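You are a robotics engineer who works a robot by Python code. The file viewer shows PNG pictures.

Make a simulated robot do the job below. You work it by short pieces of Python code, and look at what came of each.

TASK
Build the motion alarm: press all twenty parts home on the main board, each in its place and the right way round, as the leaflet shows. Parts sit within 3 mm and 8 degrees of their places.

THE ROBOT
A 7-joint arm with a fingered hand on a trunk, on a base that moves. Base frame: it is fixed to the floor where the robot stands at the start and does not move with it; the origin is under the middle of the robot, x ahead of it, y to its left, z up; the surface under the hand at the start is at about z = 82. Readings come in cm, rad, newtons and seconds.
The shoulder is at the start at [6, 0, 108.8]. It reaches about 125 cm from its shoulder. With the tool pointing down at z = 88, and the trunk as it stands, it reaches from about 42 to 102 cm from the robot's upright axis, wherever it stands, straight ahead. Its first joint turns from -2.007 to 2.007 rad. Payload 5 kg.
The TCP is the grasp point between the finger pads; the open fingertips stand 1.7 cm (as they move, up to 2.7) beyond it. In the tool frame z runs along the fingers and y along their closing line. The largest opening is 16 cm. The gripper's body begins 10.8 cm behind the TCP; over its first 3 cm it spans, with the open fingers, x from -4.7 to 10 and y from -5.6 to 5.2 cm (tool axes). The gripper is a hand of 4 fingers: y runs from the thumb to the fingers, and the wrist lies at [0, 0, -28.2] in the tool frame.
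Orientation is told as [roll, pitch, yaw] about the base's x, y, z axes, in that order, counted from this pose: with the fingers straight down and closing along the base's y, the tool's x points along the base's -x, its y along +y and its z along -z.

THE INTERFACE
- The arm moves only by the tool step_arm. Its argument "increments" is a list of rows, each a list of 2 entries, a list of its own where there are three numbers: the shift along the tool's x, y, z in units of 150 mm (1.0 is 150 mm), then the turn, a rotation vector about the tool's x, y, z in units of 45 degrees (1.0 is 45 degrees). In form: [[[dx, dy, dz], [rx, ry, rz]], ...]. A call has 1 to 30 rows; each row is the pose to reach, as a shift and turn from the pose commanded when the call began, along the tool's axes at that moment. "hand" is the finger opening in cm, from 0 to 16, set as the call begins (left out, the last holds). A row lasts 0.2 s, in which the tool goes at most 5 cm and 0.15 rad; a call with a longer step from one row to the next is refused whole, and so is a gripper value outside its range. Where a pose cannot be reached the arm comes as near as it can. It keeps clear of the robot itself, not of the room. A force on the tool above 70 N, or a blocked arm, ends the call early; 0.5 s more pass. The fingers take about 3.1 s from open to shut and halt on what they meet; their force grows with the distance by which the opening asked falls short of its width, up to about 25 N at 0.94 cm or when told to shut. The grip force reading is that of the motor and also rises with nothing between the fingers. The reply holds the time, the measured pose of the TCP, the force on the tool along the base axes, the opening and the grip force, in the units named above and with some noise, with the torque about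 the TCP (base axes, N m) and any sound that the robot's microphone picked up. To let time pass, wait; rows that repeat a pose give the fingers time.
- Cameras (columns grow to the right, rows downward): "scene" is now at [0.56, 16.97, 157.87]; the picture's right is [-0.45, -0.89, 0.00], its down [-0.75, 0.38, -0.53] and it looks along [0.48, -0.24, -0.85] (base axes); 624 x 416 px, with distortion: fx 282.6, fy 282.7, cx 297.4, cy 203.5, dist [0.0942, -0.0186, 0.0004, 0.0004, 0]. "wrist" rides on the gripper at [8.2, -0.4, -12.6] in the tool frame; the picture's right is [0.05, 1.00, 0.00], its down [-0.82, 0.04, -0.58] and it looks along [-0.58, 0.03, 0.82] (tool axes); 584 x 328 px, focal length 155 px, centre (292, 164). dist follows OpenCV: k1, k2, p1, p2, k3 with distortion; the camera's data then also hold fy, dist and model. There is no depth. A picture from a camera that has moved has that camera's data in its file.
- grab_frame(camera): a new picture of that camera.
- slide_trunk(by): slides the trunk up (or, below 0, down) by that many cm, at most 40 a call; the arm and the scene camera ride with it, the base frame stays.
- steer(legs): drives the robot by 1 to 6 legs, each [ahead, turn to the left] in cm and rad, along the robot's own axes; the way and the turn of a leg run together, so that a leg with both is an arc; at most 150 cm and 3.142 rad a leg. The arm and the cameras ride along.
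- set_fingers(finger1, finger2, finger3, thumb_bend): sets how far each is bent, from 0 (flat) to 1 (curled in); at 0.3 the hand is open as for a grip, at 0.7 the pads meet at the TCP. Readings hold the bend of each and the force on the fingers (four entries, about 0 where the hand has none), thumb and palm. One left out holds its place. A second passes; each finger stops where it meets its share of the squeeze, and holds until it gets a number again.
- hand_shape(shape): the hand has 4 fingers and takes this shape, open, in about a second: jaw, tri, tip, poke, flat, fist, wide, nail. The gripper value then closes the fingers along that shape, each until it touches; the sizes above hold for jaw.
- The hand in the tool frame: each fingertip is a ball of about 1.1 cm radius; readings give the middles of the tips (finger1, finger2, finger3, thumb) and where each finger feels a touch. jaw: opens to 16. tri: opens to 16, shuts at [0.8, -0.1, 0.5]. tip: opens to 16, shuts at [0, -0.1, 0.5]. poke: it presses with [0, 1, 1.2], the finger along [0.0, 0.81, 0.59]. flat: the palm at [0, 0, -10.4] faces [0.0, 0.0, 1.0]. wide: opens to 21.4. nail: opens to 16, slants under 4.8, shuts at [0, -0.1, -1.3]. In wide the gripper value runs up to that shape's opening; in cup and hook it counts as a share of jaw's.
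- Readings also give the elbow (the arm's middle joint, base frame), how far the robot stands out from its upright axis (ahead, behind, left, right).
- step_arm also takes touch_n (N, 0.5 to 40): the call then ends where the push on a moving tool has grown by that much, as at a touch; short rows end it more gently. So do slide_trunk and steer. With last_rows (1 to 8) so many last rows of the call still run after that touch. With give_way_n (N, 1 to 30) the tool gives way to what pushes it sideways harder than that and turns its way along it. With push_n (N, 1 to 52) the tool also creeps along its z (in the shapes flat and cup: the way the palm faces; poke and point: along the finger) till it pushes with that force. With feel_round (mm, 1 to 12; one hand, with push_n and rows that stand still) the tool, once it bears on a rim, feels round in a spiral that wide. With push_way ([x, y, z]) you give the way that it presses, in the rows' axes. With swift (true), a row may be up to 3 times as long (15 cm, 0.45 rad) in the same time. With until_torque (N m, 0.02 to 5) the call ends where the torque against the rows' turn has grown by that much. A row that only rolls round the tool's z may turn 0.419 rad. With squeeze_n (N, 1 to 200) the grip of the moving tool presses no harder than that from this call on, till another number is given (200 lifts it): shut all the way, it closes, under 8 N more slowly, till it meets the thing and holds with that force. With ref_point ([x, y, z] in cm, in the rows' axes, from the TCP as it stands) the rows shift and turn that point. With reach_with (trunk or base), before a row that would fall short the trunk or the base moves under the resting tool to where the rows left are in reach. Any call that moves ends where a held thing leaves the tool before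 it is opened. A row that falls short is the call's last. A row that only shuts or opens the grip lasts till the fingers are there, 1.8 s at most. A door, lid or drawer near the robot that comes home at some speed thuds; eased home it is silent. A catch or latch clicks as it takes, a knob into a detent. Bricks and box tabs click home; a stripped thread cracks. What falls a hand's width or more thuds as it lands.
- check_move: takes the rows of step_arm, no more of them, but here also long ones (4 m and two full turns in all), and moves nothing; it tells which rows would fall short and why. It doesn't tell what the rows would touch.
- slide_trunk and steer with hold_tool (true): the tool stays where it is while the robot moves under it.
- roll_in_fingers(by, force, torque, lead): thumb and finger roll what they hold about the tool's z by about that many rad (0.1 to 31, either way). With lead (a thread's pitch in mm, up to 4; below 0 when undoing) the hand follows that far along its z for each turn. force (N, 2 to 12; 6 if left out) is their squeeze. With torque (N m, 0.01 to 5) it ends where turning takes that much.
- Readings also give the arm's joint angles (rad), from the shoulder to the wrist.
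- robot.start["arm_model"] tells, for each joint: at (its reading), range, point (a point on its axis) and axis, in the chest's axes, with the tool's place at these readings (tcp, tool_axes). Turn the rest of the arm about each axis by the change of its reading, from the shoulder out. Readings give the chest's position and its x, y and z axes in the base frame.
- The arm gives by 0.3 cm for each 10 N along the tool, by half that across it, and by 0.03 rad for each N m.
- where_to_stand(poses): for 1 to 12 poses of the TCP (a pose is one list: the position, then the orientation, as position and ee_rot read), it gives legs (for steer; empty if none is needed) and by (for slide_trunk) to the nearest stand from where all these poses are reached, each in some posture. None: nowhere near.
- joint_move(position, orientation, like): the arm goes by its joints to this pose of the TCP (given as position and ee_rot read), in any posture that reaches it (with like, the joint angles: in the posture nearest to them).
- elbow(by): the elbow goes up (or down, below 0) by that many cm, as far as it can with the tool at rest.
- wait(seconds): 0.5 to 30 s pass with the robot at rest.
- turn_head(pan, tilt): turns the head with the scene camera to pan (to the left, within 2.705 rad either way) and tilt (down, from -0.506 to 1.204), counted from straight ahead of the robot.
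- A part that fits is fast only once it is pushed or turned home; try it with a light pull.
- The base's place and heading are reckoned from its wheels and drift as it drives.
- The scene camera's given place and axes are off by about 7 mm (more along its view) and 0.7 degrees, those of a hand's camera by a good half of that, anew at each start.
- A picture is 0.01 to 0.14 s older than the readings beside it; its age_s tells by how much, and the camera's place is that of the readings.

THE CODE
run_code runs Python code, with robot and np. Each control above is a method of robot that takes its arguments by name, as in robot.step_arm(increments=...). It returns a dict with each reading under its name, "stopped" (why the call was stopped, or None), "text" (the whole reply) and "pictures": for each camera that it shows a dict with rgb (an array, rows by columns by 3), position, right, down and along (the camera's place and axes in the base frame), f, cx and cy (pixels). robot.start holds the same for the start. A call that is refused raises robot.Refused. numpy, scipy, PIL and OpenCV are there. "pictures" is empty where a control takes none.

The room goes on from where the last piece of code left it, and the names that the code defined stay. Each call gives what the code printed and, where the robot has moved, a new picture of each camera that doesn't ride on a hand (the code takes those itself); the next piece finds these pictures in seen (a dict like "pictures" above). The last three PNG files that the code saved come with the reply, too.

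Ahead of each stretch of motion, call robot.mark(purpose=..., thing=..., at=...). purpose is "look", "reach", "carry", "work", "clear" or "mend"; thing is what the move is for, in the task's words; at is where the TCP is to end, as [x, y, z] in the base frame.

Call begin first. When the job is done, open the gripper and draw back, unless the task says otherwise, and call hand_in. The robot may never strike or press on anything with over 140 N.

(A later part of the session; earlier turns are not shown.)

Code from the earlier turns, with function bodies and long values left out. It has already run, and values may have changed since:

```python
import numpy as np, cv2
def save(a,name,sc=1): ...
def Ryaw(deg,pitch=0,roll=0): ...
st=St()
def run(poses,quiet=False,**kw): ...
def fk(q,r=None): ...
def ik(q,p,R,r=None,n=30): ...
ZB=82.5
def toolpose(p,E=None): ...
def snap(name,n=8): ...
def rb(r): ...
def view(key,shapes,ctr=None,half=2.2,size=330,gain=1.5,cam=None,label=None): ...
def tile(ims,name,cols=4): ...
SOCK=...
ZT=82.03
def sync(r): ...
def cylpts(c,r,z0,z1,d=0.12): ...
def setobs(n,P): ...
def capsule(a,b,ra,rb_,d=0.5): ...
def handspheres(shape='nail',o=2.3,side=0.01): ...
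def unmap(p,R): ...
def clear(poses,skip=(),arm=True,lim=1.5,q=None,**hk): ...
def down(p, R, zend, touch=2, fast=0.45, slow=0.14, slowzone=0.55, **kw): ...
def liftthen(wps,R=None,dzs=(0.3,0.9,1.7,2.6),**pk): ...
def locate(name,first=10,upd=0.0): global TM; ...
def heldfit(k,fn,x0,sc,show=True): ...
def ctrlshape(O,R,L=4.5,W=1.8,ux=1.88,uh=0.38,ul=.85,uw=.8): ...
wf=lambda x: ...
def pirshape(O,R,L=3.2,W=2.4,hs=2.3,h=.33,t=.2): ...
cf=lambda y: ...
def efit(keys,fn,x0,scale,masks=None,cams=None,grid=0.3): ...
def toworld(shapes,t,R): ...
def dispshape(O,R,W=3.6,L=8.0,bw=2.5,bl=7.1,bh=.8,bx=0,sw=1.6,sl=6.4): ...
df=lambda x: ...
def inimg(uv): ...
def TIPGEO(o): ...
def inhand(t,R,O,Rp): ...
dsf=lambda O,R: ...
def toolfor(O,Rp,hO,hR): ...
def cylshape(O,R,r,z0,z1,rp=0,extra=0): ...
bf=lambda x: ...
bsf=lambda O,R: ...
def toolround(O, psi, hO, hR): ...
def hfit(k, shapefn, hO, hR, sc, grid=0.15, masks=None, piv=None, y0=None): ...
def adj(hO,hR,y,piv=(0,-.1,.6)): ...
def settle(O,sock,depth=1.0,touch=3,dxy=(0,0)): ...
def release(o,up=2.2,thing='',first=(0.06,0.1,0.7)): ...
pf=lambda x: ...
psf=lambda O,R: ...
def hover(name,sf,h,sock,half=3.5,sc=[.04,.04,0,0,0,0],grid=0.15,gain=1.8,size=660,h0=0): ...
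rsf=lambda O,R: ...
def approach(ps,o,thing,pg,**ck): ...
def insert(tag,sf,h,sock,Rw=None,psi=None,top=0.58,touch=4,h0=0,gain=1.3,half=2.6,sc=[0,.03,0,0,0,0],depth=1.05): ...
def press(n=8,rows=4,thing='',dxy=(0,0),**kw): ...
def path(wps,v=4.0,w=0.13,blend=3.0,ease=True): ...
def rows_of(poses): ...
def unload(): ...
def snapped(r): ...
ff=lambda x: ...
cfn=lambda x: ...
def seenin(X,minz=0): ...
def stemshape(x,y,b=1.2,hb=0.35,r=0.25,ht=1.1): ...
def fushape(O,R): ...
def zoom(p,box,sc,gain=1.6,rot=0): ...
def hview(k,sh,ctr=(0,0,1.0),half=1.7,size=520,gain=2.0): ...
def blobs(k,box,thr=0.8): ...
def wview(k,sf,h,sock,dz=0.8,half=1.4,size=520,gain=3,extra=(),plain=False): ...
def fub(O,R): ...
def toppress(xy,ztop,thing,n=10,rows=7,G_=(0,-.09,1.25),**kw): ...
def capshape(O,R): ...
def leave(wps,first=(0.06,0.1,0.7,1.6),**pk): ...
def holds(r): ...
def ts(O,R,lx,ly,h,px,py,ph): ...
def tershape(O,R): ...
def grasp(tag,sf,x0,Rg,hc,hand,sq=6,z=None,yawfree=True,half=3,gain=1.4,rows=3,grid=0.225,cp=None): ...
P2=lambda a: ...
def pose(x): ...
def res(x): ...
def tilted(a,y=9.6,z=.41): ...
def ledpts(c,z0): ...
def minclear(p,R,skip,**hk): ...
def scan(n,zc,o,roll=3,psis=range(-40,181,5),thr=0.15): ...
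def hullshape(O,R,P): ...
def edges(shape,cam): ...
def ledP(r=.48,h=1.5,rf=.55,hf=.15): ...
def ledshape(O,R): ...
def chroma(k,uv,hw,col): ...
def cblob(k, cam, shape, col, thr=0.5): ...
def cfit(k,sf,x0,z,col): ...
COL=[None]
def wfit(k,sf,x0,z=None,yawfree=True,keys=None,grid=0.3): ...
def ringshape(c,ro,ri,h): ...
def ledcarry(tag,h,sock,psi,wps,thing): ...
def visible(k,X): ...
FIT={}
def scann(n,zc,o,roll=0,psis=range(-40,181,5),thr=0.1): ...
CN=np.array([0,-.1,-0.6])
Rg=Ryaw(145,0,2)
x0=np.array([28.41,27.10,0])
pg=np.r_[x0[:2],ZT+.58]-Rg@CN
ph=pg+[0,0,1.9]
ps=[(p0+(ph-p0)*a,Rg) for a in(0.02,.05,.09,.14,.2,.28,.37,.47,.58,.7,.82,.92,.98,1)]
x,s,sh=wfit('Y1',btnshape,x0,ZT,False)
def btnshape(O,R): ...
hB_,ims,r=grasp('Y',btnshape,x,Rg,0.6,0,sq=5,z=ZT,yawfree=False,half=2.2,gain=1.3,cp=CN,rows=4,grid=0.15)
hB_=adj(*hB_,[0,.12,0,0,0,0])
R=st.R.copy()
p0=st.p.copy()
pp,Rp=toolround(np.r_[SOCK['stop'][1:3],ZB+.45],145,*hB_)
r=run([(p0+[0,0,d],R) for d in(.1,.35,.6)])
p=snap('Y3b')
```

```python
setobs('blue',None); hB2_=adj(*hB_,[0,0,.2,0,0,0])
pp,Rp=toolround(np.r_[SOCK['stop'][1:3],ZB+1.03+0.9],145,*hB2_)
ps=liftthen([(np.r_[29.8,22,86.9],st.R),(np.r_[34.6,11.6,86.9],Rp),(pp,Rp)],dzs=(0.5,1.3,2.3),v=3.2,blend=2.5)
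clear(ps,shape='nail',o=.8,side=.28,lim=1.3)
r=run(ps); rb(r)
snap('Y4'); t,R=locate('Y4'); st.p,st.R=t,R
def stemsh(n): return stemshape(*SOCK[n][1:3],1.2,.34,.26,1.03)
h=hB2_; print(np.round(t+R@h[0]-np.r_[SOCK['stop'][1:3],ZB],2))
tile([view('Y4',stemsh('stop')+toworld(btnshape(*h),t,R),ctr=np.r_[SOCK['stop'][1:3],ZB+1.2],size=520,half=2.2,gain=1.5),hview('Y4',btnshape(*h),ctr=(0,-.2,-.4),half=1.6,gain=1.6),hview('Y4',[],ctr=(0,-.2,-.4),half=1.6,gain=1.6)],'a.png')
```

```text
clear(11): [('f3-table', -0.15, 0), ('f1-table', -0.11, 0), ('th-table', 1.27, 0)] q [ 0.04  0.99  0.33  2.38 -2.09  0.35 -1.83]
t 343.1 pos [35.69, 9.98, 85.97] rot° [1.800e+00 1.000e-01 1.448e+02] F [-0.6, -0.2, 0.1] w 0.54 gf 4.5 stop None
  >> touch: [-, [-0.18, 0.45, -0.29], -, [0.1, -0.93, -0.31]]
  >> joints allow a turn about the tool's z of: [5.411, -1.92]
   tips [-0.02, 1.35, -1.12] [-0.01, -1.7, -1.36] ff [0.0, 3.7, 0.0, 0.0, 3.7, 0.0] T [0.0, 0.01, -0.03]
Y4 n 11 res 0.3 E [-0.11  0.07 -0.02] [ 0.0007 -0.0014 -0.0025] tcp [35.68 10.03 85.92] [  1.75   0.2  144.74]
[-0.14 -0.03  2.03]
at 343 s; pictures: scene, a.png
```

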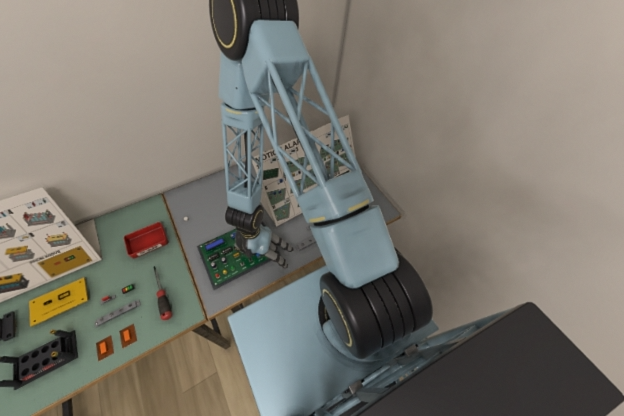

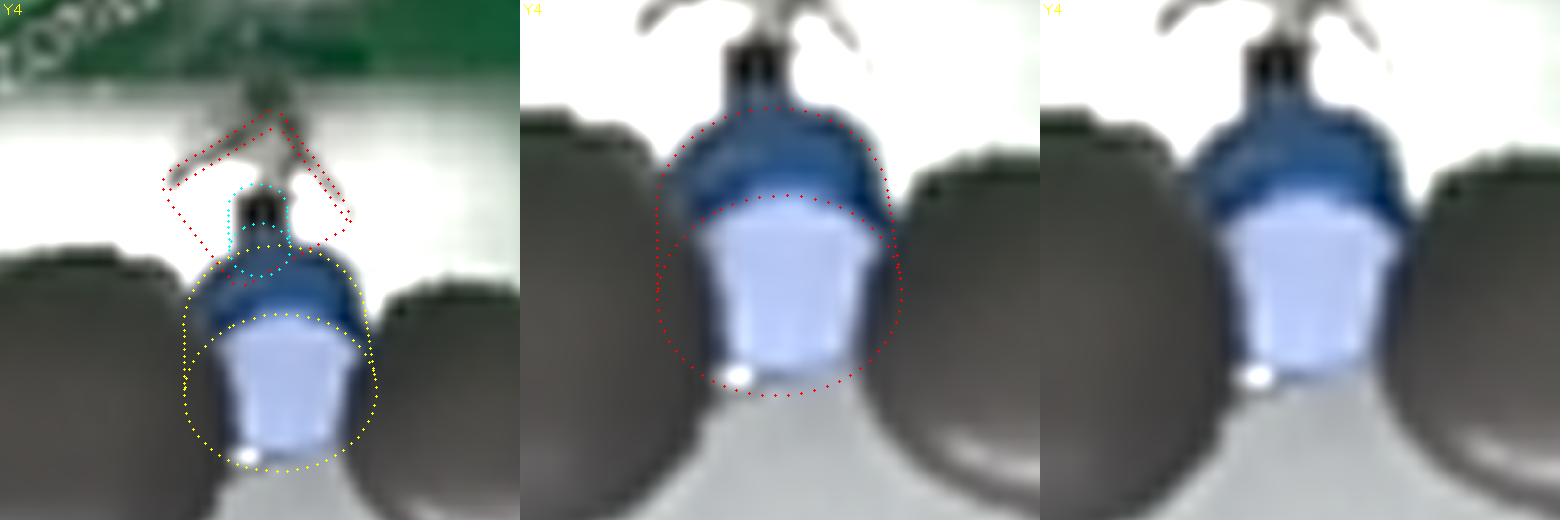

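```python
hB3_=adj(*hB2_,[0,.05,.03,0,0,0])
r,B,ims=insert('Y',btnshape,hB3_,'stop',psi=145,top=1.03,h0=0,touch=3,gain=1.4,sc=[0,.001,0,0,0,0],depth=1.0,half=2)
tile(ims,'a.png')
```

```text
Y5 n 9 res 0.26 E [-0.09 -0.06  0.  ] [-0.0003 -0.0013 -0.0021] tcp [35.97 10.15 85.12] [  2.25   0.27 145.17]
Y5 held corr [ 0. -0.  0.  0.  0.  0.] 0.114
   foot [36.03 10.32 84.82] [-0.   0.1 -0. ] err [0.12 0.05] over board 1.2
t 345.3 pos [35.82, 10.23, 85.18] rot° [  2.3   0.2 145.2] F [-0.9, -0.6, 1.5] w 0.54 gf 4.7 stop stopped in row 4: the force on the tool changed by as much as was asked; the commanded pose now lies on the row's line, as far along as the tool got
  >> touch: [-, [-0.15, 0.61, -0.26], -, [0.14, -0.93, -0.22]]
  >> joints allow a turn about the tool's z of: [5.411, -1.92]
  >> stopped in row 4: the force on the tool changed by as much as was asked; the commanded pose now lies on the row's line, as far along as the tool got
   tips [-0.02, 1.35, -1.12] [-0.01, -1.7, -1.36] ff [0.0, 4.7, 0.1, 0.1, 3.6, 0.0] T [-0.01, -0.02, -0.03]
Y6 n 9 res 0.22 E [-0.08  0.05 -0.  ] [-0.0011 -0.0012 -0.0019] tcp [35.89 10.17 85.07] [  2.32   0.35 145.21]
Y6 held corr [ 0. -0.  0.  0.  0.  0.] 0.116
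   foot [35.95 10.35 84.76] [-0.1  0.1  0. ] err [0.04 0.08] over board 1.15
at 345 s; pictures: scene, a.png
```

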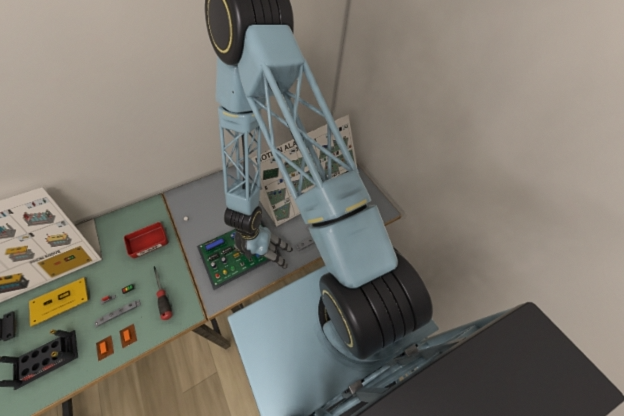

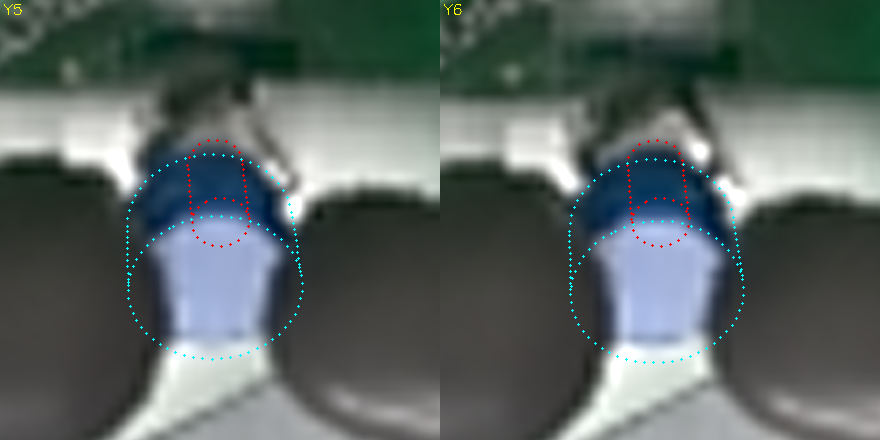

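```python
r=press(4,rows=5,thing='blue button cap',dxy=(-0.07,-0.10))
hB4_=adj(*hB3_,[0,0,.1,0,0,0])
h2,B,im=hover('Y7',btnshape,hB4_,'stop',sc=[0,.001,0,0,0,0],grid=0,gain=1.4,half=2.0,size=520)
tile([im,hview('Y7',btnshape(*hB4_),ctr=(0,-.2,-.4),half=1.6,gain=1.6),hview('Y6',btnshape(*hB4_),ctr=(0,-.2,-.4),half=1.6,gain=1.6)],'a.png')
```

```text
t 346.6 pos [35.97, 10.11, 84.86] rot° [  2.3   0.2 145.2] F [-1.7, 0.0, -0.5] w 0.53 gf 5.1 stop None
  >> mean force: [-0.38, -0.15, 0.24]
  >> touch: [-, [-0.13, 0.62, -0.35], -, [0.12, -0.92, -0.17]]
  >> joints allow a turn about the tool's z of: [5.411, -1.92]
   tips [-0.02, 1.35, -1.12] [-0.01, -1.7, -1.36] ff [0.0, 4.8, 0.1, 0.0, 3.7, 0.1] T [0.0, -0.05, 0.01]
Y7 n 10 res 0.28 E [-0.12  0.02 -0.03] [-0.0006 -0.0019 -0.0019] tcp [35.86 10.11 84.71] [  2.26   0.31 145.17]
Y7 held corr [ 0. -0.  0.  0.  0.  0.] 0.093
   foot [35.92 10.29 84.31] [-0.1  0.1 -0. ] err [0.01 0.01] over board 0.7
at 347 s; pictures: scene, a.png
```

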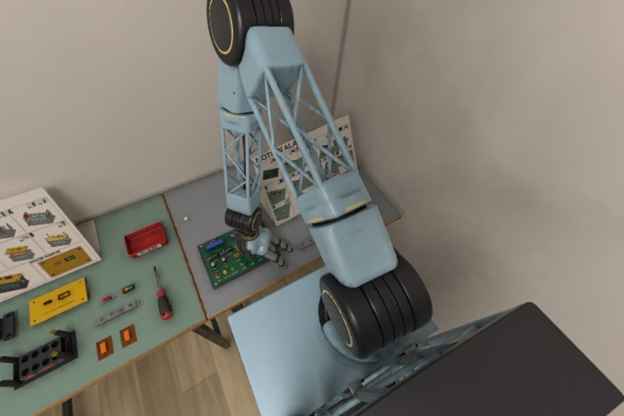

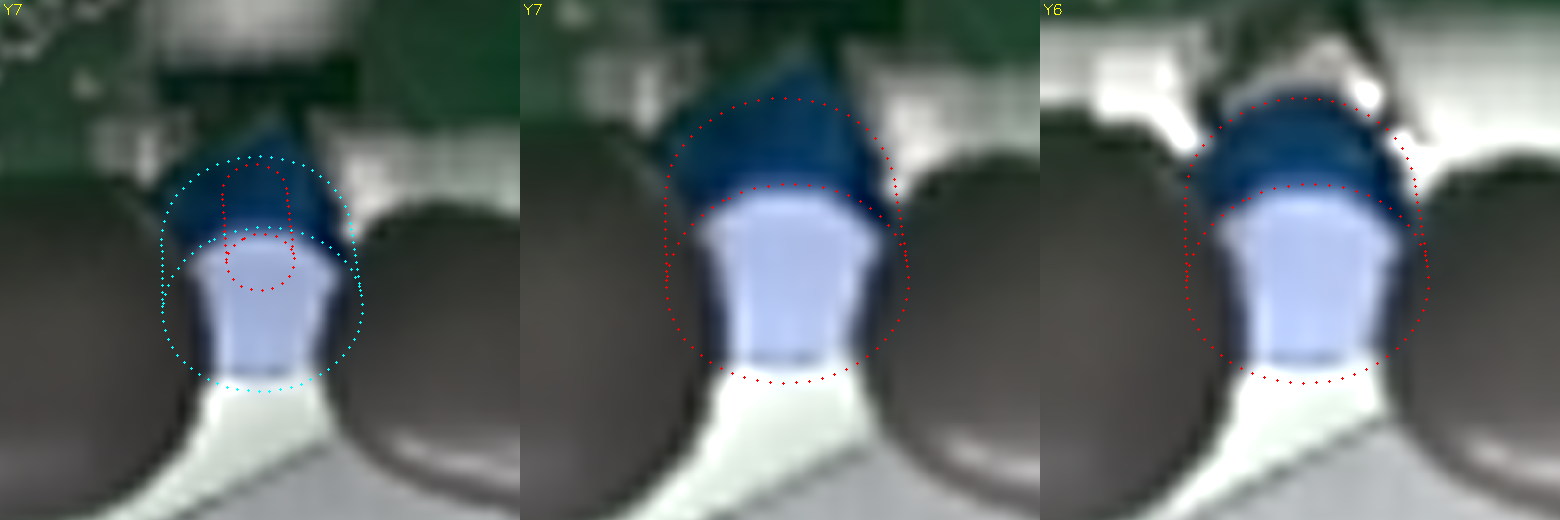

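```python
r=press(9,rows=5,thing='blue button cap',dxy=(-0.02,-0.02))
h2,B,im=hover('Y8',btnshape,hB4_,'stop',sc=[0,.001,0,0,0,0],grid=0,gain=1.4,half=2.0,size=520)
tile([im,hview('Y8',btnshape(*hB4_),ctr=(0,-.2,-.4),half=1.6,gain=1.6)],'a.png')
```

```text
t 347.9 pos [35.88, 10.05, 84.54] rot° [  2.3   0.2 145.2] F [-0.7, -0.8, 8.1] w 0.64 gf 4.8 stop None
  >> mean force: [-0.23, -0.4, 7.67]
  >> touch: [-, [-0.19, 0.63, -0.43], -, [0.06, -0.83, -0.29]]
  >> joints allow a turn about the tool's z of: [5.411, -1.92]
  >> heard: snap
   tips [0.01, 1.33, -1.25] [-0.01, -1.7, -1.36] ff [0.0, 8.4, 0.0, 0.1, 7.4, 0.0] T [0.04, -0.01, 0.01]
Y8 n 11 res 0.27 E [-0.03  0.09 -0.02] [-0.0007 -0.0023 -0.0027] tcp [35.87 10.13 84.42] [  2.19   0.36 145.17]
Y8 held corr [ 0. -0.  0.  0.  0.  0.] 0.086
   foot [35.93 10.31 84.02] [-0.  0. -0.] err [0.02 0.03] over board 0.41
at 348 s; pictures: scene, a.png
```

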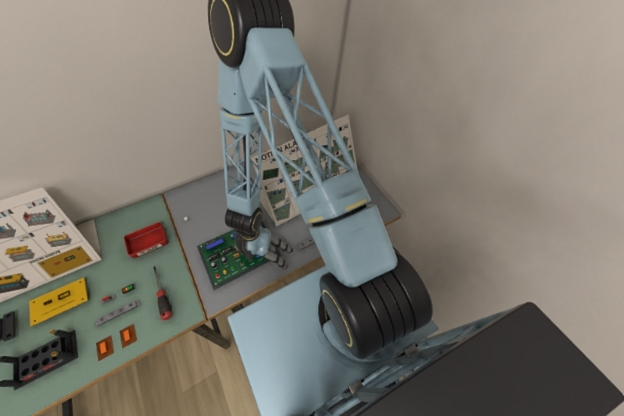

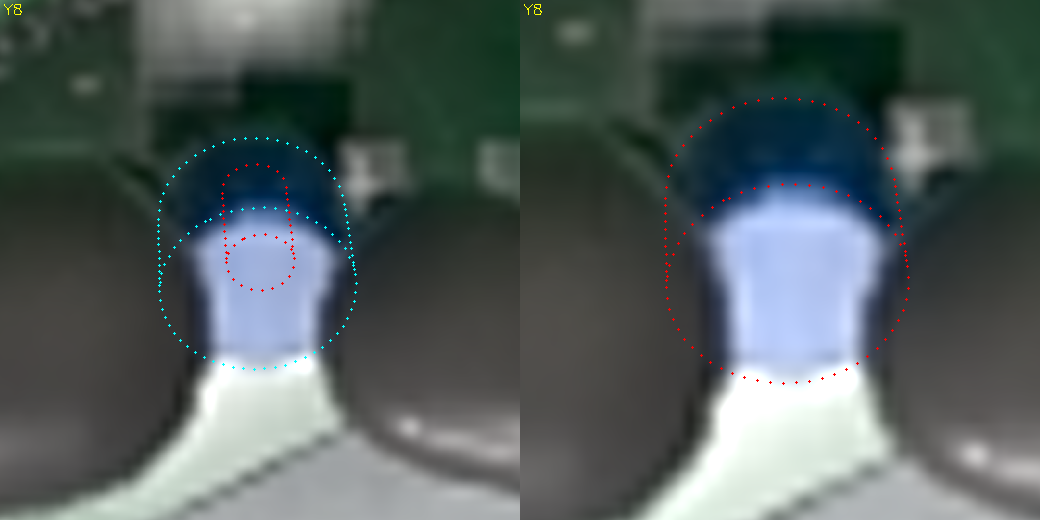

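```python
setobs('inBlue',cylpts(SOCK['stop'][1:3],.74,ZB+.4,ZB+1.42))
unload()
Rg=Ryaw(130,0,2); pg=np.r_[FIT['white'][:2],ZT+.52]-Rg@CN; print(pg)
ps=leave([(np.r_[39,12.5,88.9],st.R),(np.r_[61,27.2,88.2],Rg),(pg+[0,0,1.9],Rg)],first=(0.25,0.4,1.0,2.0,3.0),v=4.2,w=0.13,blend=3)
q=clear(ps,shape='nail',o=2.3,lim=1.5); clear([(pg,Rg)],shape='nail',o=2.3,q=q,lim=2)
print(robot.check_move(increments=rows_of([ps[8],ps[-1],(pg,Rg)]))['text'])
```

```text
[64.31266209 29.28708445 81.95385545]
clear(15): [('th-inBlue', 0.54, 0), ('th-fuse', 0.57, 0), ('th-ter1', 0.59, 0), ('f2-inBlue', 0.61, 0), ('th-s_test', 0.76, 0), ('th-board', 0.88, 0), ('f2-board', 1.02, 0), ('th-s_ter1', 1.11, 0), ('th-s_stop', 1.11, 0), ('f2-s_stop', 1.21, 0), ('f2-s_delay', 1.33, 0), ('th-s_fuse', 1.34, 0), ('th-white', 1.47, 14)] q [-0.09  1.23  0.5   1.51 -0.85  0.67 -2.82]
clear(1): [('th-table', -0.0, 0), ('f2-table', 0.12, 0), ('th-white', 0.45, 0), ('f2-white', 0.49, 0), ('f1-table', 0.63, 0), ('f3-table', 0.63, 0), ('f3-bbase', 1.12, 0), ('f3-board', 1.46, 0)] q [-0.1   1.26  0.49  1.49 -0.86  0.65 -2.82]
every row is in reach
fingertips at the last pose, as now bent (base frame): [[57.9, 19.9, 82.5], [63.3, 28.4, 83.2], [54.8, 25.2, 82.1], [65.6, 30.3, 83.2]]
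at 348 s; pictures: scene
```

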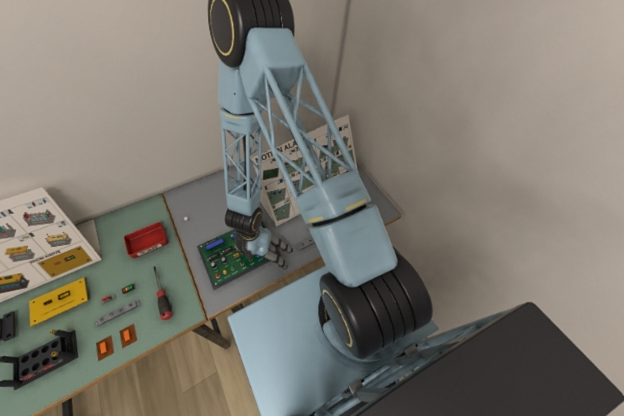

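```python
robot.mark(purpose='reach',thing='white button cap',at=list(map(float,pg)))
r=run(ps,hand=2.4); rb(r); print(r['joint angles'])
p=snap('Z1'); locate('Z1'); x,s,sh=wfit('Z1',btnshape,[*FIT['white'][:2],0],ZT,False,grid=.375); print(x,s,st.p,toolpose(p)[0])
tile([view('Z1',sh,ctr=[x[0],x[1],82.6],size=500,half=2.6,gain=1.0)],'a.png')
```

```text
t 351.6 pos [64.15, 29.3, 83.84] rot° [ 2.100e+00 -1.000e-01  1.301e+02] F [-1.0, 0.2, 0.2] w 2.36 gf 0.1 stop None
  >> joints allow a turn about the tool's z of: [6.283, -0.349]
   tips [0.07, 2.21, -1.18] [0.04, -2.51, -1.38] ff [0.0, 0.0, 0.1, 0.0, 0.0, 0.0] T [-0.04, 0.01, 0.04]
[-0.038, 1.262, 0.59, 1.513, -0.963, 0.723, -2.763]
too few 1
[64.35364308 29.37311425  0.        ] 0.12498133857022455 [64.31266209 29.28708445 83.85385545] [64.17438126 29.29568473 83.80324707]
at 352 s; pictures: scene, a.png
```

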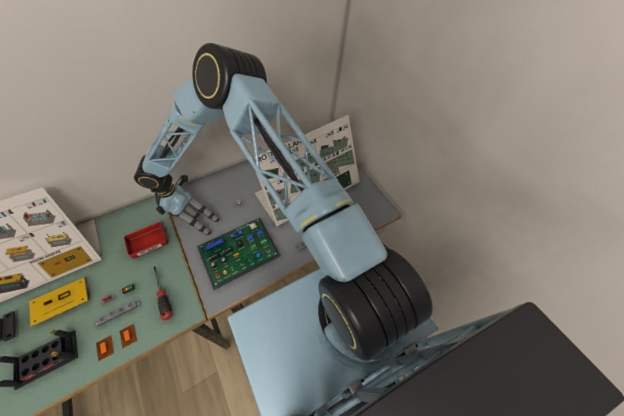

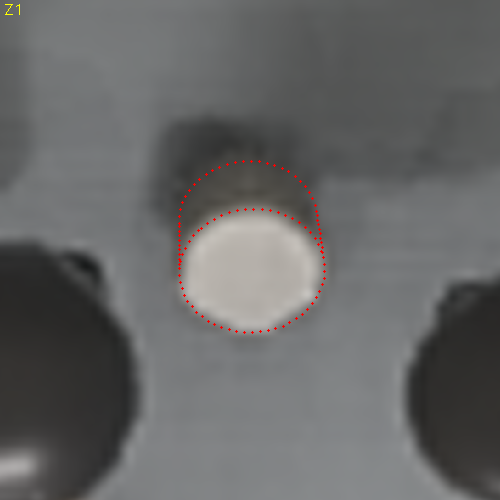

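```python
Rg=Ryaw(130,0,3)
hW,ims,r=grasp('Z',btnshape,x,Rg,0.5,0,sq=5,z=ZT,yawfree=False,half=2.2,gain=1.3,cp=CN,rows=3,grid=0.15)
print(r['fingertips'])
tile(ims,'a.png')
```

```text
t 352.9 pos [64.39, 29.35, 81.91] rot° [  2.6   0.  129.7] F [-0.3, 0.1, 2.2] w 2.43 gf 0.0 stop None
  >> touch: [-, -, -, [-0.05, -2.49, -0.22]]
  >> joints allow a turn about the tool's z of: [6.283, -0.349]
   err [-0.04 -0.07  0.07] 0.123
t 354.8 pos [64.25, 29.19, 82.02] rot° [3.300e+00 1.000e-01 1.296e+02] F [-0.8, -1.2, 6.2] w 0.99 gf 4.9 stop None
  >> mean force: [-0.22, -0.73, 2.15]
  >> touch: [[2.92, 10.67, 0.74], [-0.07, 0.66, -1.11], [-2.93, 10.69, 0.74], [0.04, -0.9, -1.04]]
  >> joints allow a turn about the tool's z of: [6.283, -0.349]
   tips [0.0, 1.4, -1.18] [0.06, -2.0, -1.39] ff [2.9, 3.6, 2.4, 0.0, 3.4, 0.1] T [-0.38, 0.4, 0.0]
   part [64.31 29.32  0.  ] in hand [-0.09 -0.13 -0.05] 0.13
[[3.02, 10.77, -0.21], [0.0, 1.4, -1.18], [-2.93, 10.64, -0.12], [0.06, -2.0, -1.39]]
at 355 s; pictures: scene, a.png
```

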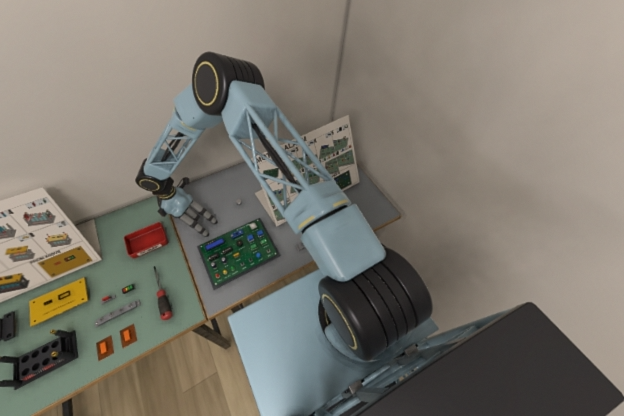

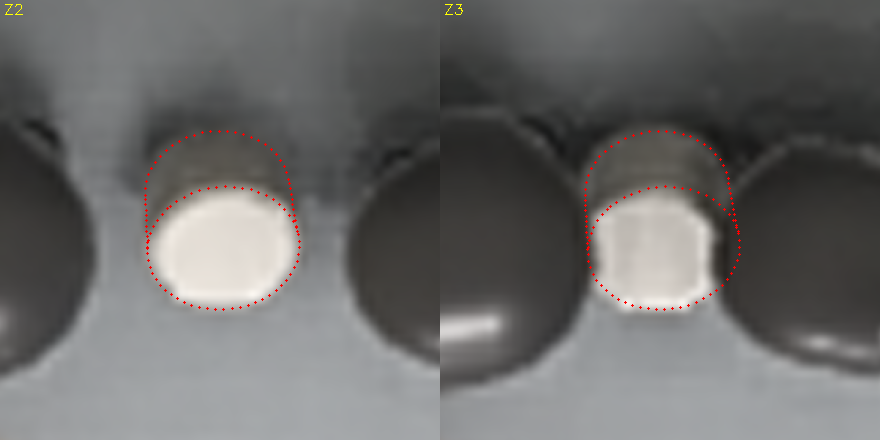

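```python
setobs('white',None); hW=adj(*hW,[0,-.04,0,0,0,0])
def capcarry(tag,h,sock,psi,wps,thing,sf=None,go_=True,**pk):
    sf=sf or btnshape
    pp,Rp=toolround(np.r_[SOCK[sock][1:3],ZB+1.03+0.9],psi,*h)
    ps=liftthen([(w,(st.R if R_ is None else Rp if isinstance(R_,str) else R_)) for w,R_ in wps]+[(pp,Rp)],dzs=(0.1,0.4,1.0,1.9),**pk)
    clear(ps[3:],shape=st.r['shape'],o=1.0,side=.28,lim=1.6)
    if not go_: return ps
    robot.mark(purpose='carry',thing=thing,at=list(map(float,pp-[0,0,1.5])))
    r=run(ps); rb(r)
    snap(tag+'4'); t,R=locate(tag+'4'); st.p,st.R=t,R
    print(np.round(t+R@h[0]-np.r_[SOCK[sock][1:3],ZB],2)); c=h[0]-[0,0,.5]
    tile([view(tag+'4',stemsh(sock)+toworld(sf(*h),t,R),ctr=np.r_[SOCK[sock][1:3],ZB+1.2],size=520,half=2.2,gain=1.4),hview(tag+'3',sf(*h),ctr=c,half=1.7,gain=1.4),hview(tag+'4',sf(*h),ctr=c,half=1.7,gain=1.4),hview(tag+'4',[],ctr=c,half=1.7,gain=1.4)],'a.png',2)
capcarry('Z',hW,'test',90,[(np.r_[62.5,28.2,88.3],None),(np.r_[37.5,14.3,88.8],'p')],'white button cap',v=4,blend=3.5)
```

```text
clear(12): [('f3-table', 0.72, 0), ('f1-table', 0.73, 0), ('th-ter1', 1.18, 11), ('f3-capB', 1.2, 6), ('th-s_test', 1.34, 11), ('f2-s_test', 1.46, 11), ('th-buz', 1.49, 11)] q [-0.53  0.97 -0.18  2.34 -1.02 -0.2  -1.72]
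t 358.4 pos [35.74, 13.37, 85.42] rot° [ 3.1 -0.3 90.3] F [-0.1, 0.1, -0.1] w 0.9 gf 5.0 stop None
  >> touch: [-, [-0.05, 0.6, -0.84], -, [-0.02, -0.9, -1.01]]
  >> joints allow a turn about the tool's z of: [6.283, -1.745]
   tips [0.04, 1.37, -1.12] [-0.05, -1.89, -1.46] ff [0.1, 3.7, 0.0, 0.0, 3.6, 0.0] T [0.02, -0.02, -0.02]
Z4 n 10 res 0.27 E [-0.02  0.12 -0.02] [ 0.0016  0.0002 -0.0006] tcp [35.78 13.43 85.31] [ 3.08 -0.48 90.32]
[0.11 0.05 1.73]
at 358 s; pictures: scene, a.png
```

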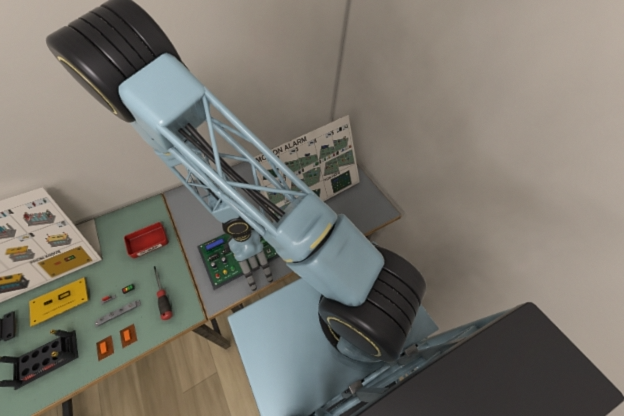

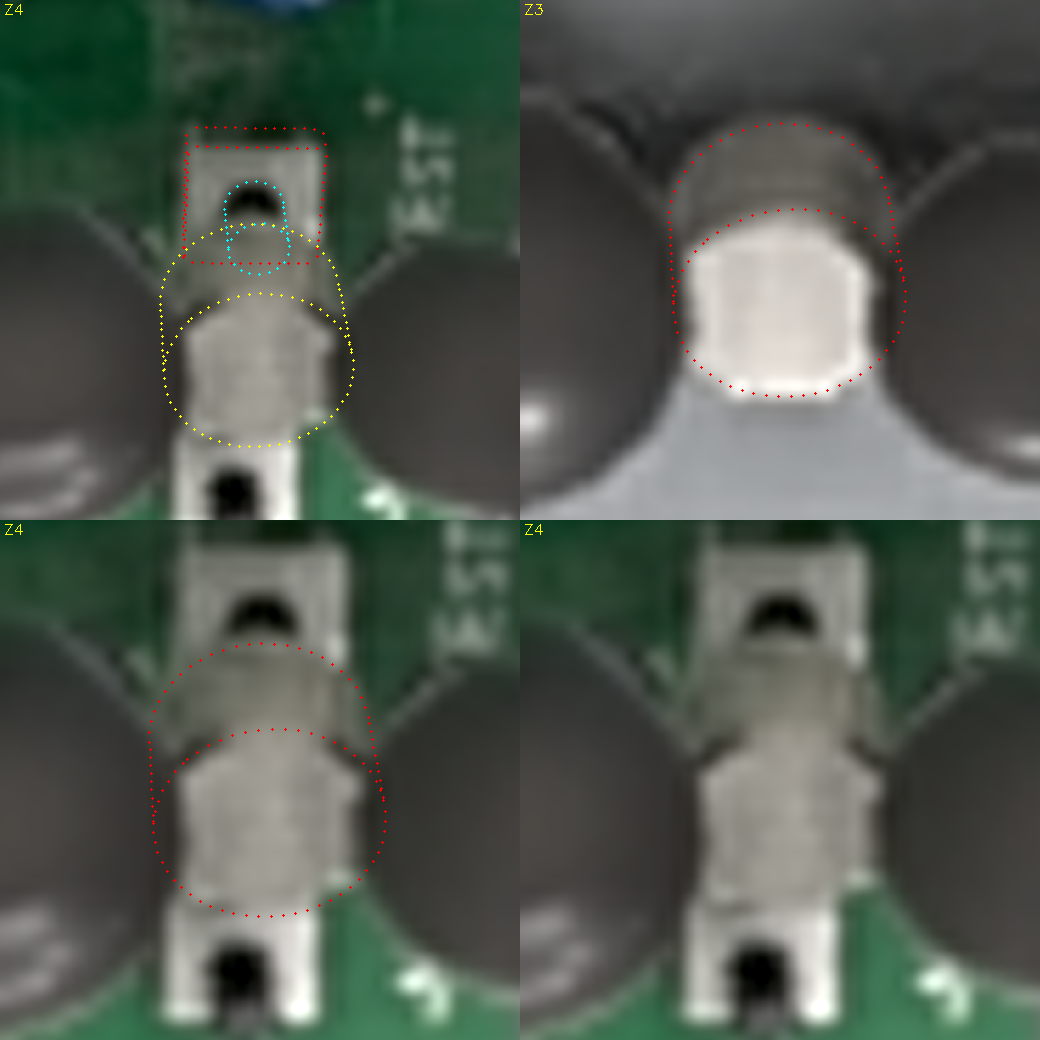

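```python
hW2=adj(*hW,[0,0,.1,0,0,0])
pp,Rp=toolround(np.r_[SOCK['test'][1:3],ZB+.42],91,*hW2); clear([(pp,Rp)],shape='nail',o=1.0,side=.28,lim=.7,arm=False); clear([(pp,Rp)],shape='nail',o=2.2,side=.1,lim=.7,arm=False)
r,B,ims=insert('Z',btnshape,hW2,'test',psi=91,top=1.03,h0=0,touch=3.5,gain=1.4,sc=[0,.001,0,0,0,0],depth=1.0,half=2)
tile(ims,'a.png')
```

```text
clear(1): [('th-s_test', 0.39, 0), ('th-buz', 0.43, 0), ('f2-s_test', 0.48, 0), ('th-board', 0.54, 0), ('th-ter1', 0.63, 0), ('f2-board', 0.69, 0)] q 
clear(1): [('th-buz', 0.09, 0), ('th-board', 0.5, 0), ('th-ter1', 0.67, 0)] q 
Z5 n 11 res 0.2 E [0.07 0.03 0.01] [ 0.0008  0.0007 -0.0016] tcp [35.61 13.34 84.97] [ 3.55  0.45 90.81]
Z5 held corr [ 0. -0.  0.  0.  0.  0.] 0.077
   foot [35.78 13.43 84.91] [ -0.4   0.  -38.8] err [-0.06 -0.04] over board 1.3
t 361.5 pos [35.71, 13.3, 84.07] rot° [ 3.4  0.5 90.8] F [-0.7, 1.3, 0.3] w 0.93 gf 2.8 stop None
  >> touch: [-, [-0.12, 0.6, -0.94], -, [-0.07, -0.84, -1.08]]
  >> joints allow a turn about the tool's z of: [6.283, -1.745]
   tips [-0.03, 1.43, -1.19] [-0.05, -1.89, -1.46] ff [0.1, 4.6, 0.0, 0.0, 3.3, 0.0] T [0.02, 0.0, 0.0]
Z6 n 10 res 0.23 E [-0.12  0.09  0.02] [-0.0003 -0.0001 -0.0007] tcp [35.7  13.34 84.05] [ 3.45  0.53 90.9 ]
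Z6 held corr [0. 0. 0. 0. 0. 0.] 0.076
   foot [35.87 13.43 83.99] [ -0.4  -0.1 -38.7] err [ 0.03 -0.04] over board 0.37
at 361 s; pictures: scene, a.png
```

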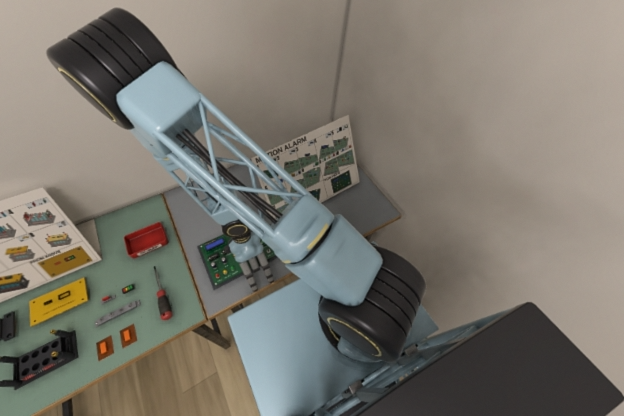

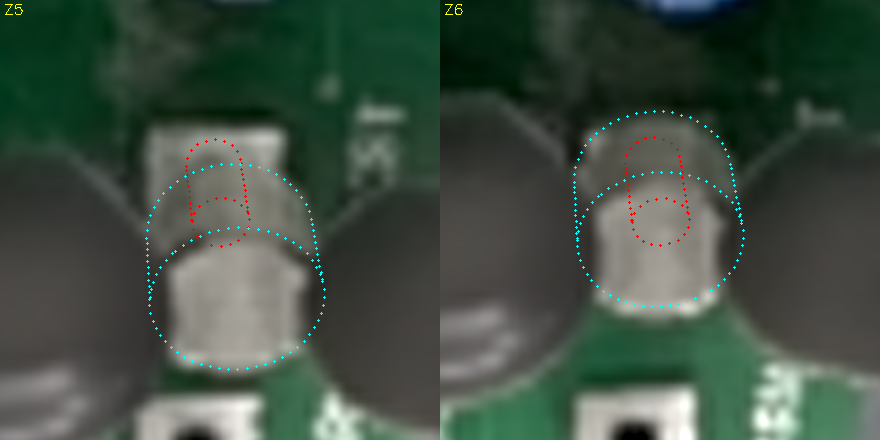

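```python
sync(st.r)
r=press(9,rows=5,thing='white button cap')
h2,B,im=hover('Z7',btnshape,hW2,'test',sc=[0,.001,0,0,0,0],grid=0,gain=1.4,half=2.0,size=520)
tile([im],'a.png')
```

```text
t 362.9 pos [35.66, 13.19, 83.71] rot° [ 3.5  0.5 90.7] F [-1.7, -0.1, 6.6] w 1.05 gf 5.2 stop None
  >> mean force: [-0.68, 0.82, 4.89]
  >> touch: [-, [-0.07, 0.6, -1.2], -, [-0.12, -0.75, -1.37]]
  >> joints allow a turn about the tool's z of: [6.283, -1.745]
   tips [-0.06, 1.55, -1.21] [-0.02, -1.98, -1.51] ff [0.0, 6.8, 0.1, 0.0, 5.2, 0.0] T [-0.04, -0.01, -0.01]
Z7 n 10 res 0.35 E [-0.07  0.17 -0.01] [ 0.0006 -0.0004 -0.0001] tcp [35.69 13.33 83.65] [ 3.48  0.45 90.85]
Z7 held corr [ 0. -0.  0.  0.  0.  0.] 0.054
   foot [35.86 13.42 83.59] [ -0.4  -0.  -38.8] err [ 0.02 -0.05] over board -0.03
at 363 s; pictures: scene, a.png
```

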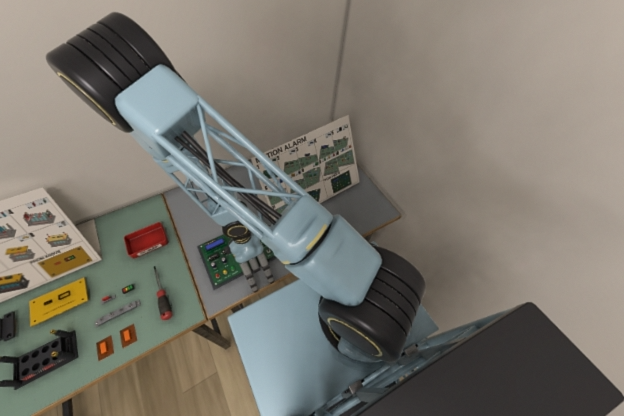

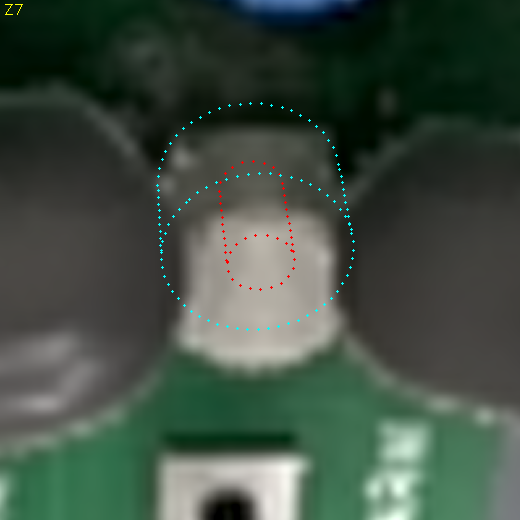

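```python
sync(st.r); unload(); R=st.R.copy(); p0=st.p.copy(); G_=np.array([0,-.12,-.1])
pt=np.r_[SOCK['test'][1:3],ZB+1.52]-R@G_; print(p0,pt)
robot.mark(purpose='work',thing='white button cap',at=list(map(float,pt-[0,0,.15])))
r=run([(p0+[0,0,.25],R),(p0+[0,0,.5],R),(np.r_[pt[:2],p0[2]+1.3],R),(pt+[0,0,.35],R)],hand=1.8)
p=snap('Z8'); t,R_=locate('Z8'); st.p,st.R=t,R_
fn=lambda x:btnshape(np.r_[SOCK['test'][1]+x[0],SOCK['test'][2],ZB+x[1]],np.eye(3)); x,s=efit(['Z8'],fn,[0,.5],[.03,.06],grid=0); print(x,s)
ims=[view('Z8',fn(x),size=480,half=2,gain=1.4)]
if t[2]>pt[2]+0.1:
    p=np.r_[pt[:2],t[2]]
    r=run([(p,R_)]*9,push_n=12,push_way=list(R_.T@[0,0,-1.]),hand=0,squeeze_n=10); rb(r)
    snap('Z9'); locate('Z9'); ims.append(view('Z9',fn([0,.42]),size=480,half=2,gain=1.4))
tile(ims,'a.png')
```

```text
[35.78631723 13.12486921 83.44740119] [35.71415158 13.46737569 85.04120111]
t 364.2 pos [35.64, 13.6, 85.56] rot° [ 3.5  0.5 90.7] F [0.5, -0.2, 0.4] w 1.8 gf 0.1 stop None
  >> joints allow a turn about the tool's z of: [6.283, -1.745]
Z8 n 9 res 0.17 E [-0.07  0.02  0.04] [ 0.0005  0.0002 -0.0016] tcp [35.61 13.55 85.54] [ 3.55  0.46 90.74]
[0.02388223 0.42451355] 0.168672147821842
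t 366.5 pos [35.79, 13.44, 84.88] rot° [ 3.5  0.5 90.7] F [-0.3, 0.3, 11.1] w 0.0 gf 9.6 stop None
  >> mean force: [0.11, 0.25, 4.45]
  >> joints allow a turn about the tool's z of: [6.283, -1.745]
  >> heard: snap
   tips [-0.01, 0.7, -1.26] [-0.02, -1.12, -1.48] ff [0.0, 0.0, 0.0, 0.0, 0.1, 0.0] T [-0.02, 0.01, 0.01]
Z9 n 10 res 0.22 E [-0.08  0.1  -0.06] [-0.0008  0.0004 -0.0011] tcp [35.81 13.54 84.7 ] [ 3.52  0.54 90.75]
at 366 s; pictures: scene, a.png
```

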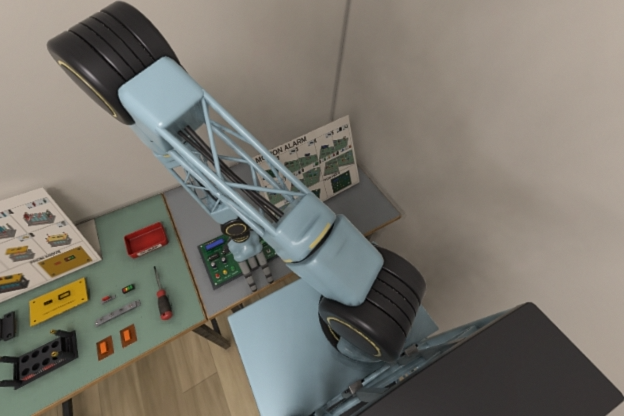

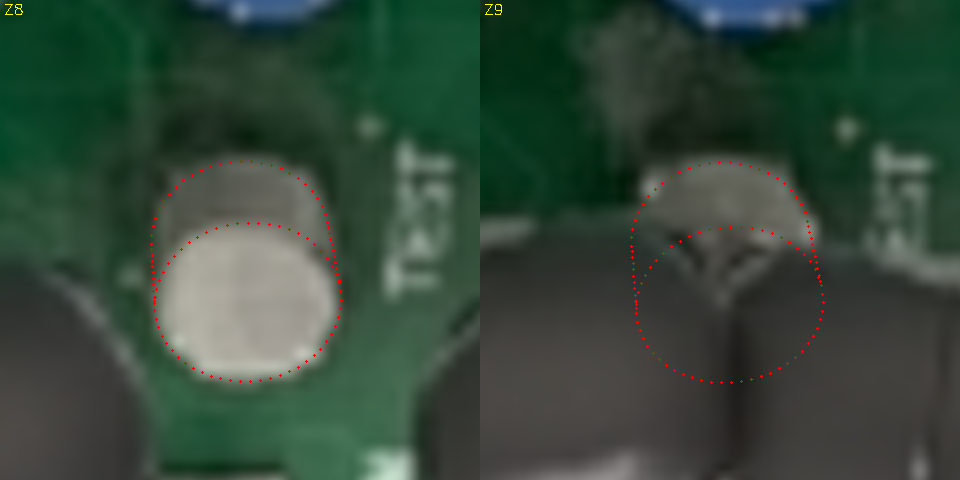

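```python
setobs('inWhite',cylpts(SOCK['test'][1:3],.74,ZB+.4,ZB+1.42))
sync(st.r); unload()
Rg=Ryaw(6,-8,3); pg=np.r_[FIT['orange'][:2],ZT+.55]-Rg@CN; print(pg)
ps=leave([(np.r_[39,13.7,88.8],Ryaw(86,0,3)),(np.r_[48,14,89.2],Ryaw(66,-1,3)),(np.r_[75,10.5,89.0],Ryaw(10,-6,3)),(np.r_[77.3,-20,86.3],Rg),(pg+[0,0,2.0],Rg)],first=(0.6,1.5,2.5),v=4.6,w=0.14,blend=7)
q=clear(ps,shape='nail',o=2.4,lim=3.2); clear([(pg,Rg)],shape='nail',o=2.4,q=q,lim=3.2)
print(robot.check_move(increments=rows_of([ps[8],ps[14],ps[-1],(pg,Rg)]))['text'])
print(st.r['elbow'],st.r['joint angles']); 
q=np.array(st.r['joint angles'])
for p,R in ps[3::3]+[ps[-1]]:
    q,e=ik(q,*unmap(p,R)); print(np.round(p,1),np.round(fk(q)[2][3],1),np.round(q,2))
```

```text
[ 77.81582499 -24.59031554  81.9918361 ]
clear(22): [('th-buz', 0.52, 0), ('f2-inWhite', 0.86, 0), ('th-ter1', 0.9, 0), ('th-inWhite', 1.08, 0), ('palm-backwall', 1.32, 21), ('f2-s_test', 1.46, 0), ('th-board', 1.47, 0), ('th-rel1', 1.54, 0), ('th-orange', 1.57, 21), ('th-s_ter1', 1.59, 0), ('f2-orange', 1.69, 21), ('th-s_test', 1.69, 0), ('wrist-backwall', 1.7, 21), ('f2-board', 1.72, 0), ('th-s_buz', 1.72, 0), ('th-fuse', 1.9, 0), ('th-table', 1.98, 21), ('f3-backwall', 2.0, 21), ('f2-table', 2.19, 21), ('f2-inBlue', 2.24, 0), ('th-s_rel1', 2.26, 0), ('th-inBlue', 2.35, 0), ('th-s_fuse', 2.4, 0), ('f1-table', 2.44, 21), ('th-bbase', 2.59, 0), ('f2-s_stop', 2.75, 0), ('th-s_stop', 2.78, 0), ('f2-bbase', 2.84, 0), ('f2-s_arm', 2.85, 0), ('fore-backwall', 2.89, 21), ('th-s_arm', 2.9, 0), ('cam-leaflet', 3.0, 9)] q [ 0.57  1.29  0.41  1.27 -0.52  0.58 -1.72]
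clear(1): [('th-table', -0.02, 0), ('f2-table', 0.19, 0), ('f1-table', 0.44, 0), ('th-orange', 0.51, 0), ('f2-orange', 0.54, 0), ('f3-table', 1.28, 0), ('palm-backwall', 1.32, 0), ('wrist-backwall', 1.7, 0), ('f3-backwall', 2.0, 0), ('fore-backwall', 2.89, 0)] q [ 0.57  1.32  0.41  1.25 -0.52  0.57 -1.72]
every row is in reach
fingertips at the last pose, as now bent (base frame): [[73.5, -14.4, 82.2], [77.4, -23.9, 83.4], [79.5, -14.1, 82.9], [77.6, -25.7, 83.5]]
[37.89, 20.24, 158.75] [-0.499, 0.977, -0.15, 2.327, -0.967, -0.171, -1.794]
[38.1 13.6 88.2] [ 38.3  13.5 162.6] [-0.34  0.89 -0.01  2.32 -1.04 -0.03 -1.73]
[49.2 13.7 89.1] [ 42.   -2.9 160.2] [ 0.1   0.95  0.4   2.1  -1.06  0.32 -1.5 ]
[60.5 12.4 89.1] [ 43.4  -6.7 157. ] [ 0.19  1.03  0.45  1.87 -0.85  0.41 -1.41]
[71.9 10.4 89. ] [ 45.   -6.8 153.3] [ 0.18  1.11  0.43  1.6  -0.69  0.49 -1.24]
[75.9 -1.9 87.9] [ 44.3 -14.  151. ] [ 0.33  1.16  0.43  1.51 -0.66  0.51 -1.31]
[ 77.  -15.4  86.7] [ 41.7 -22.5 148.2] [ 0.52  1.22  0.47  1.41 -0.67  0.55 -1.49]
[ 77.8 -24.6  84. ] [ 40.1 -27.3 143.5] [ 0.62  1.31  0.5   1.27 -0.67  0.61 -1.63]
[ 77.8 -24.6  84. ] [ 40.1 -27.3 143.5] [ 0.62  1.31  0.5   1.27 -0.67  0.61 -1.63]
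at 366 s; pictures: scene
```

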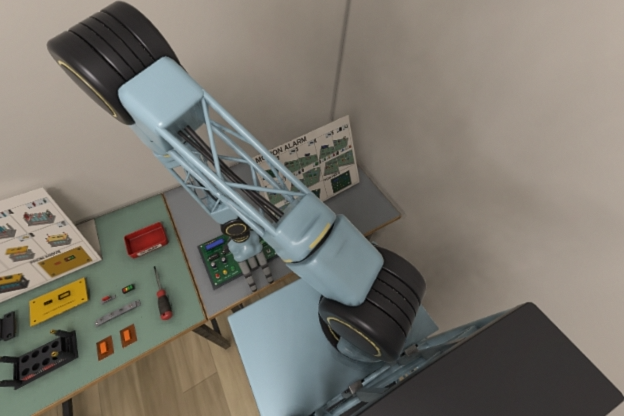

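```python
Rg=Ryaw(6,-9,3); pg=np.r_[FIT['orange'][:2],ZT+.55]-Rg@CN
ps=leave([(np.r_[39,13.7,88.8],Ryaw(86,0,3)),(np.r_[48,14.5,89.2],Ryaw(66,-1,3)),(np.r_[75,11,89.0],Ryaw(10,-6,3)),(np.r_[77.2,-20,86.3],Rg),(pg+[0,0,2.0],Rg)],first=(0.6,1.5,2.5),v=4.5,w=0.14,blend=7)
q=clear(ps,shape='nail',o=2.4,lim=1.5)
robot.mark(purpose='reach',thing='orange button cap',at=list(map(float,pg)))
r=run(ps,hand=2.5); rb(r); print(r['joint angles'],r['elbow'])
COL[0]=None
p=snap('A1'); x,s,sh=wfit('A1',btnshape,[*FIT['orange'][:2],0],ZT,False,grid=.45); print(x,s,st.p,toolpose(p)[0])
save(cv2.resize(p['rgb'],None,fx=2,fy=2,interpolation=cv2.INTER_CUBIC),'b.png')
tile([view('A1',sh,ctr=[x[0],x[1],82.6],size=500,half=2.6,gain=1.6)],'a.png')
```

```text
clear(23): [('th-buz', 0.52, 0), ('f2-inWhite', 0.86, 0), ('th-ter1', 0.9, 0), ('th-inWhite', 1.08, 0), ('f2-s_test', 1.46, 0), ('th-board', 1.47, 0)] q [ 0.58  1.28  0.41  1.28 -0.52  0.55 -1.72]
t 371.7 pos [77.76, -24.64, 84.06] rot° [ 3.3 -8.9  6.2] F [-0.5, 0.1, -1.0] w 2.48 gf 0.1 stop None
  >> joints allow a turn about the tool's z of: [5.76, -1.571]
   tips [-0.01, 2.16, -1.22] [-0.01, -2.57, -1.42] ff [0.0, 0.0, 0.0, 0.0, 0.1, 0.0] T [0.0, -0.05, 0.0]
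[0.56, 1.274, 0.377, 1.279, -0.447, 0.55, -1.777] [41.34, -25.08, 144.86]
[ 77.6279333  -24.85008043   0.        ] 0.09249212724387934 [ 77.82602111 -24.58924388  83.99336831] [ 77.97585817 -24.62478498  84.0012954 ]
at 372 s; pictures: scene, b.png, a.png
```

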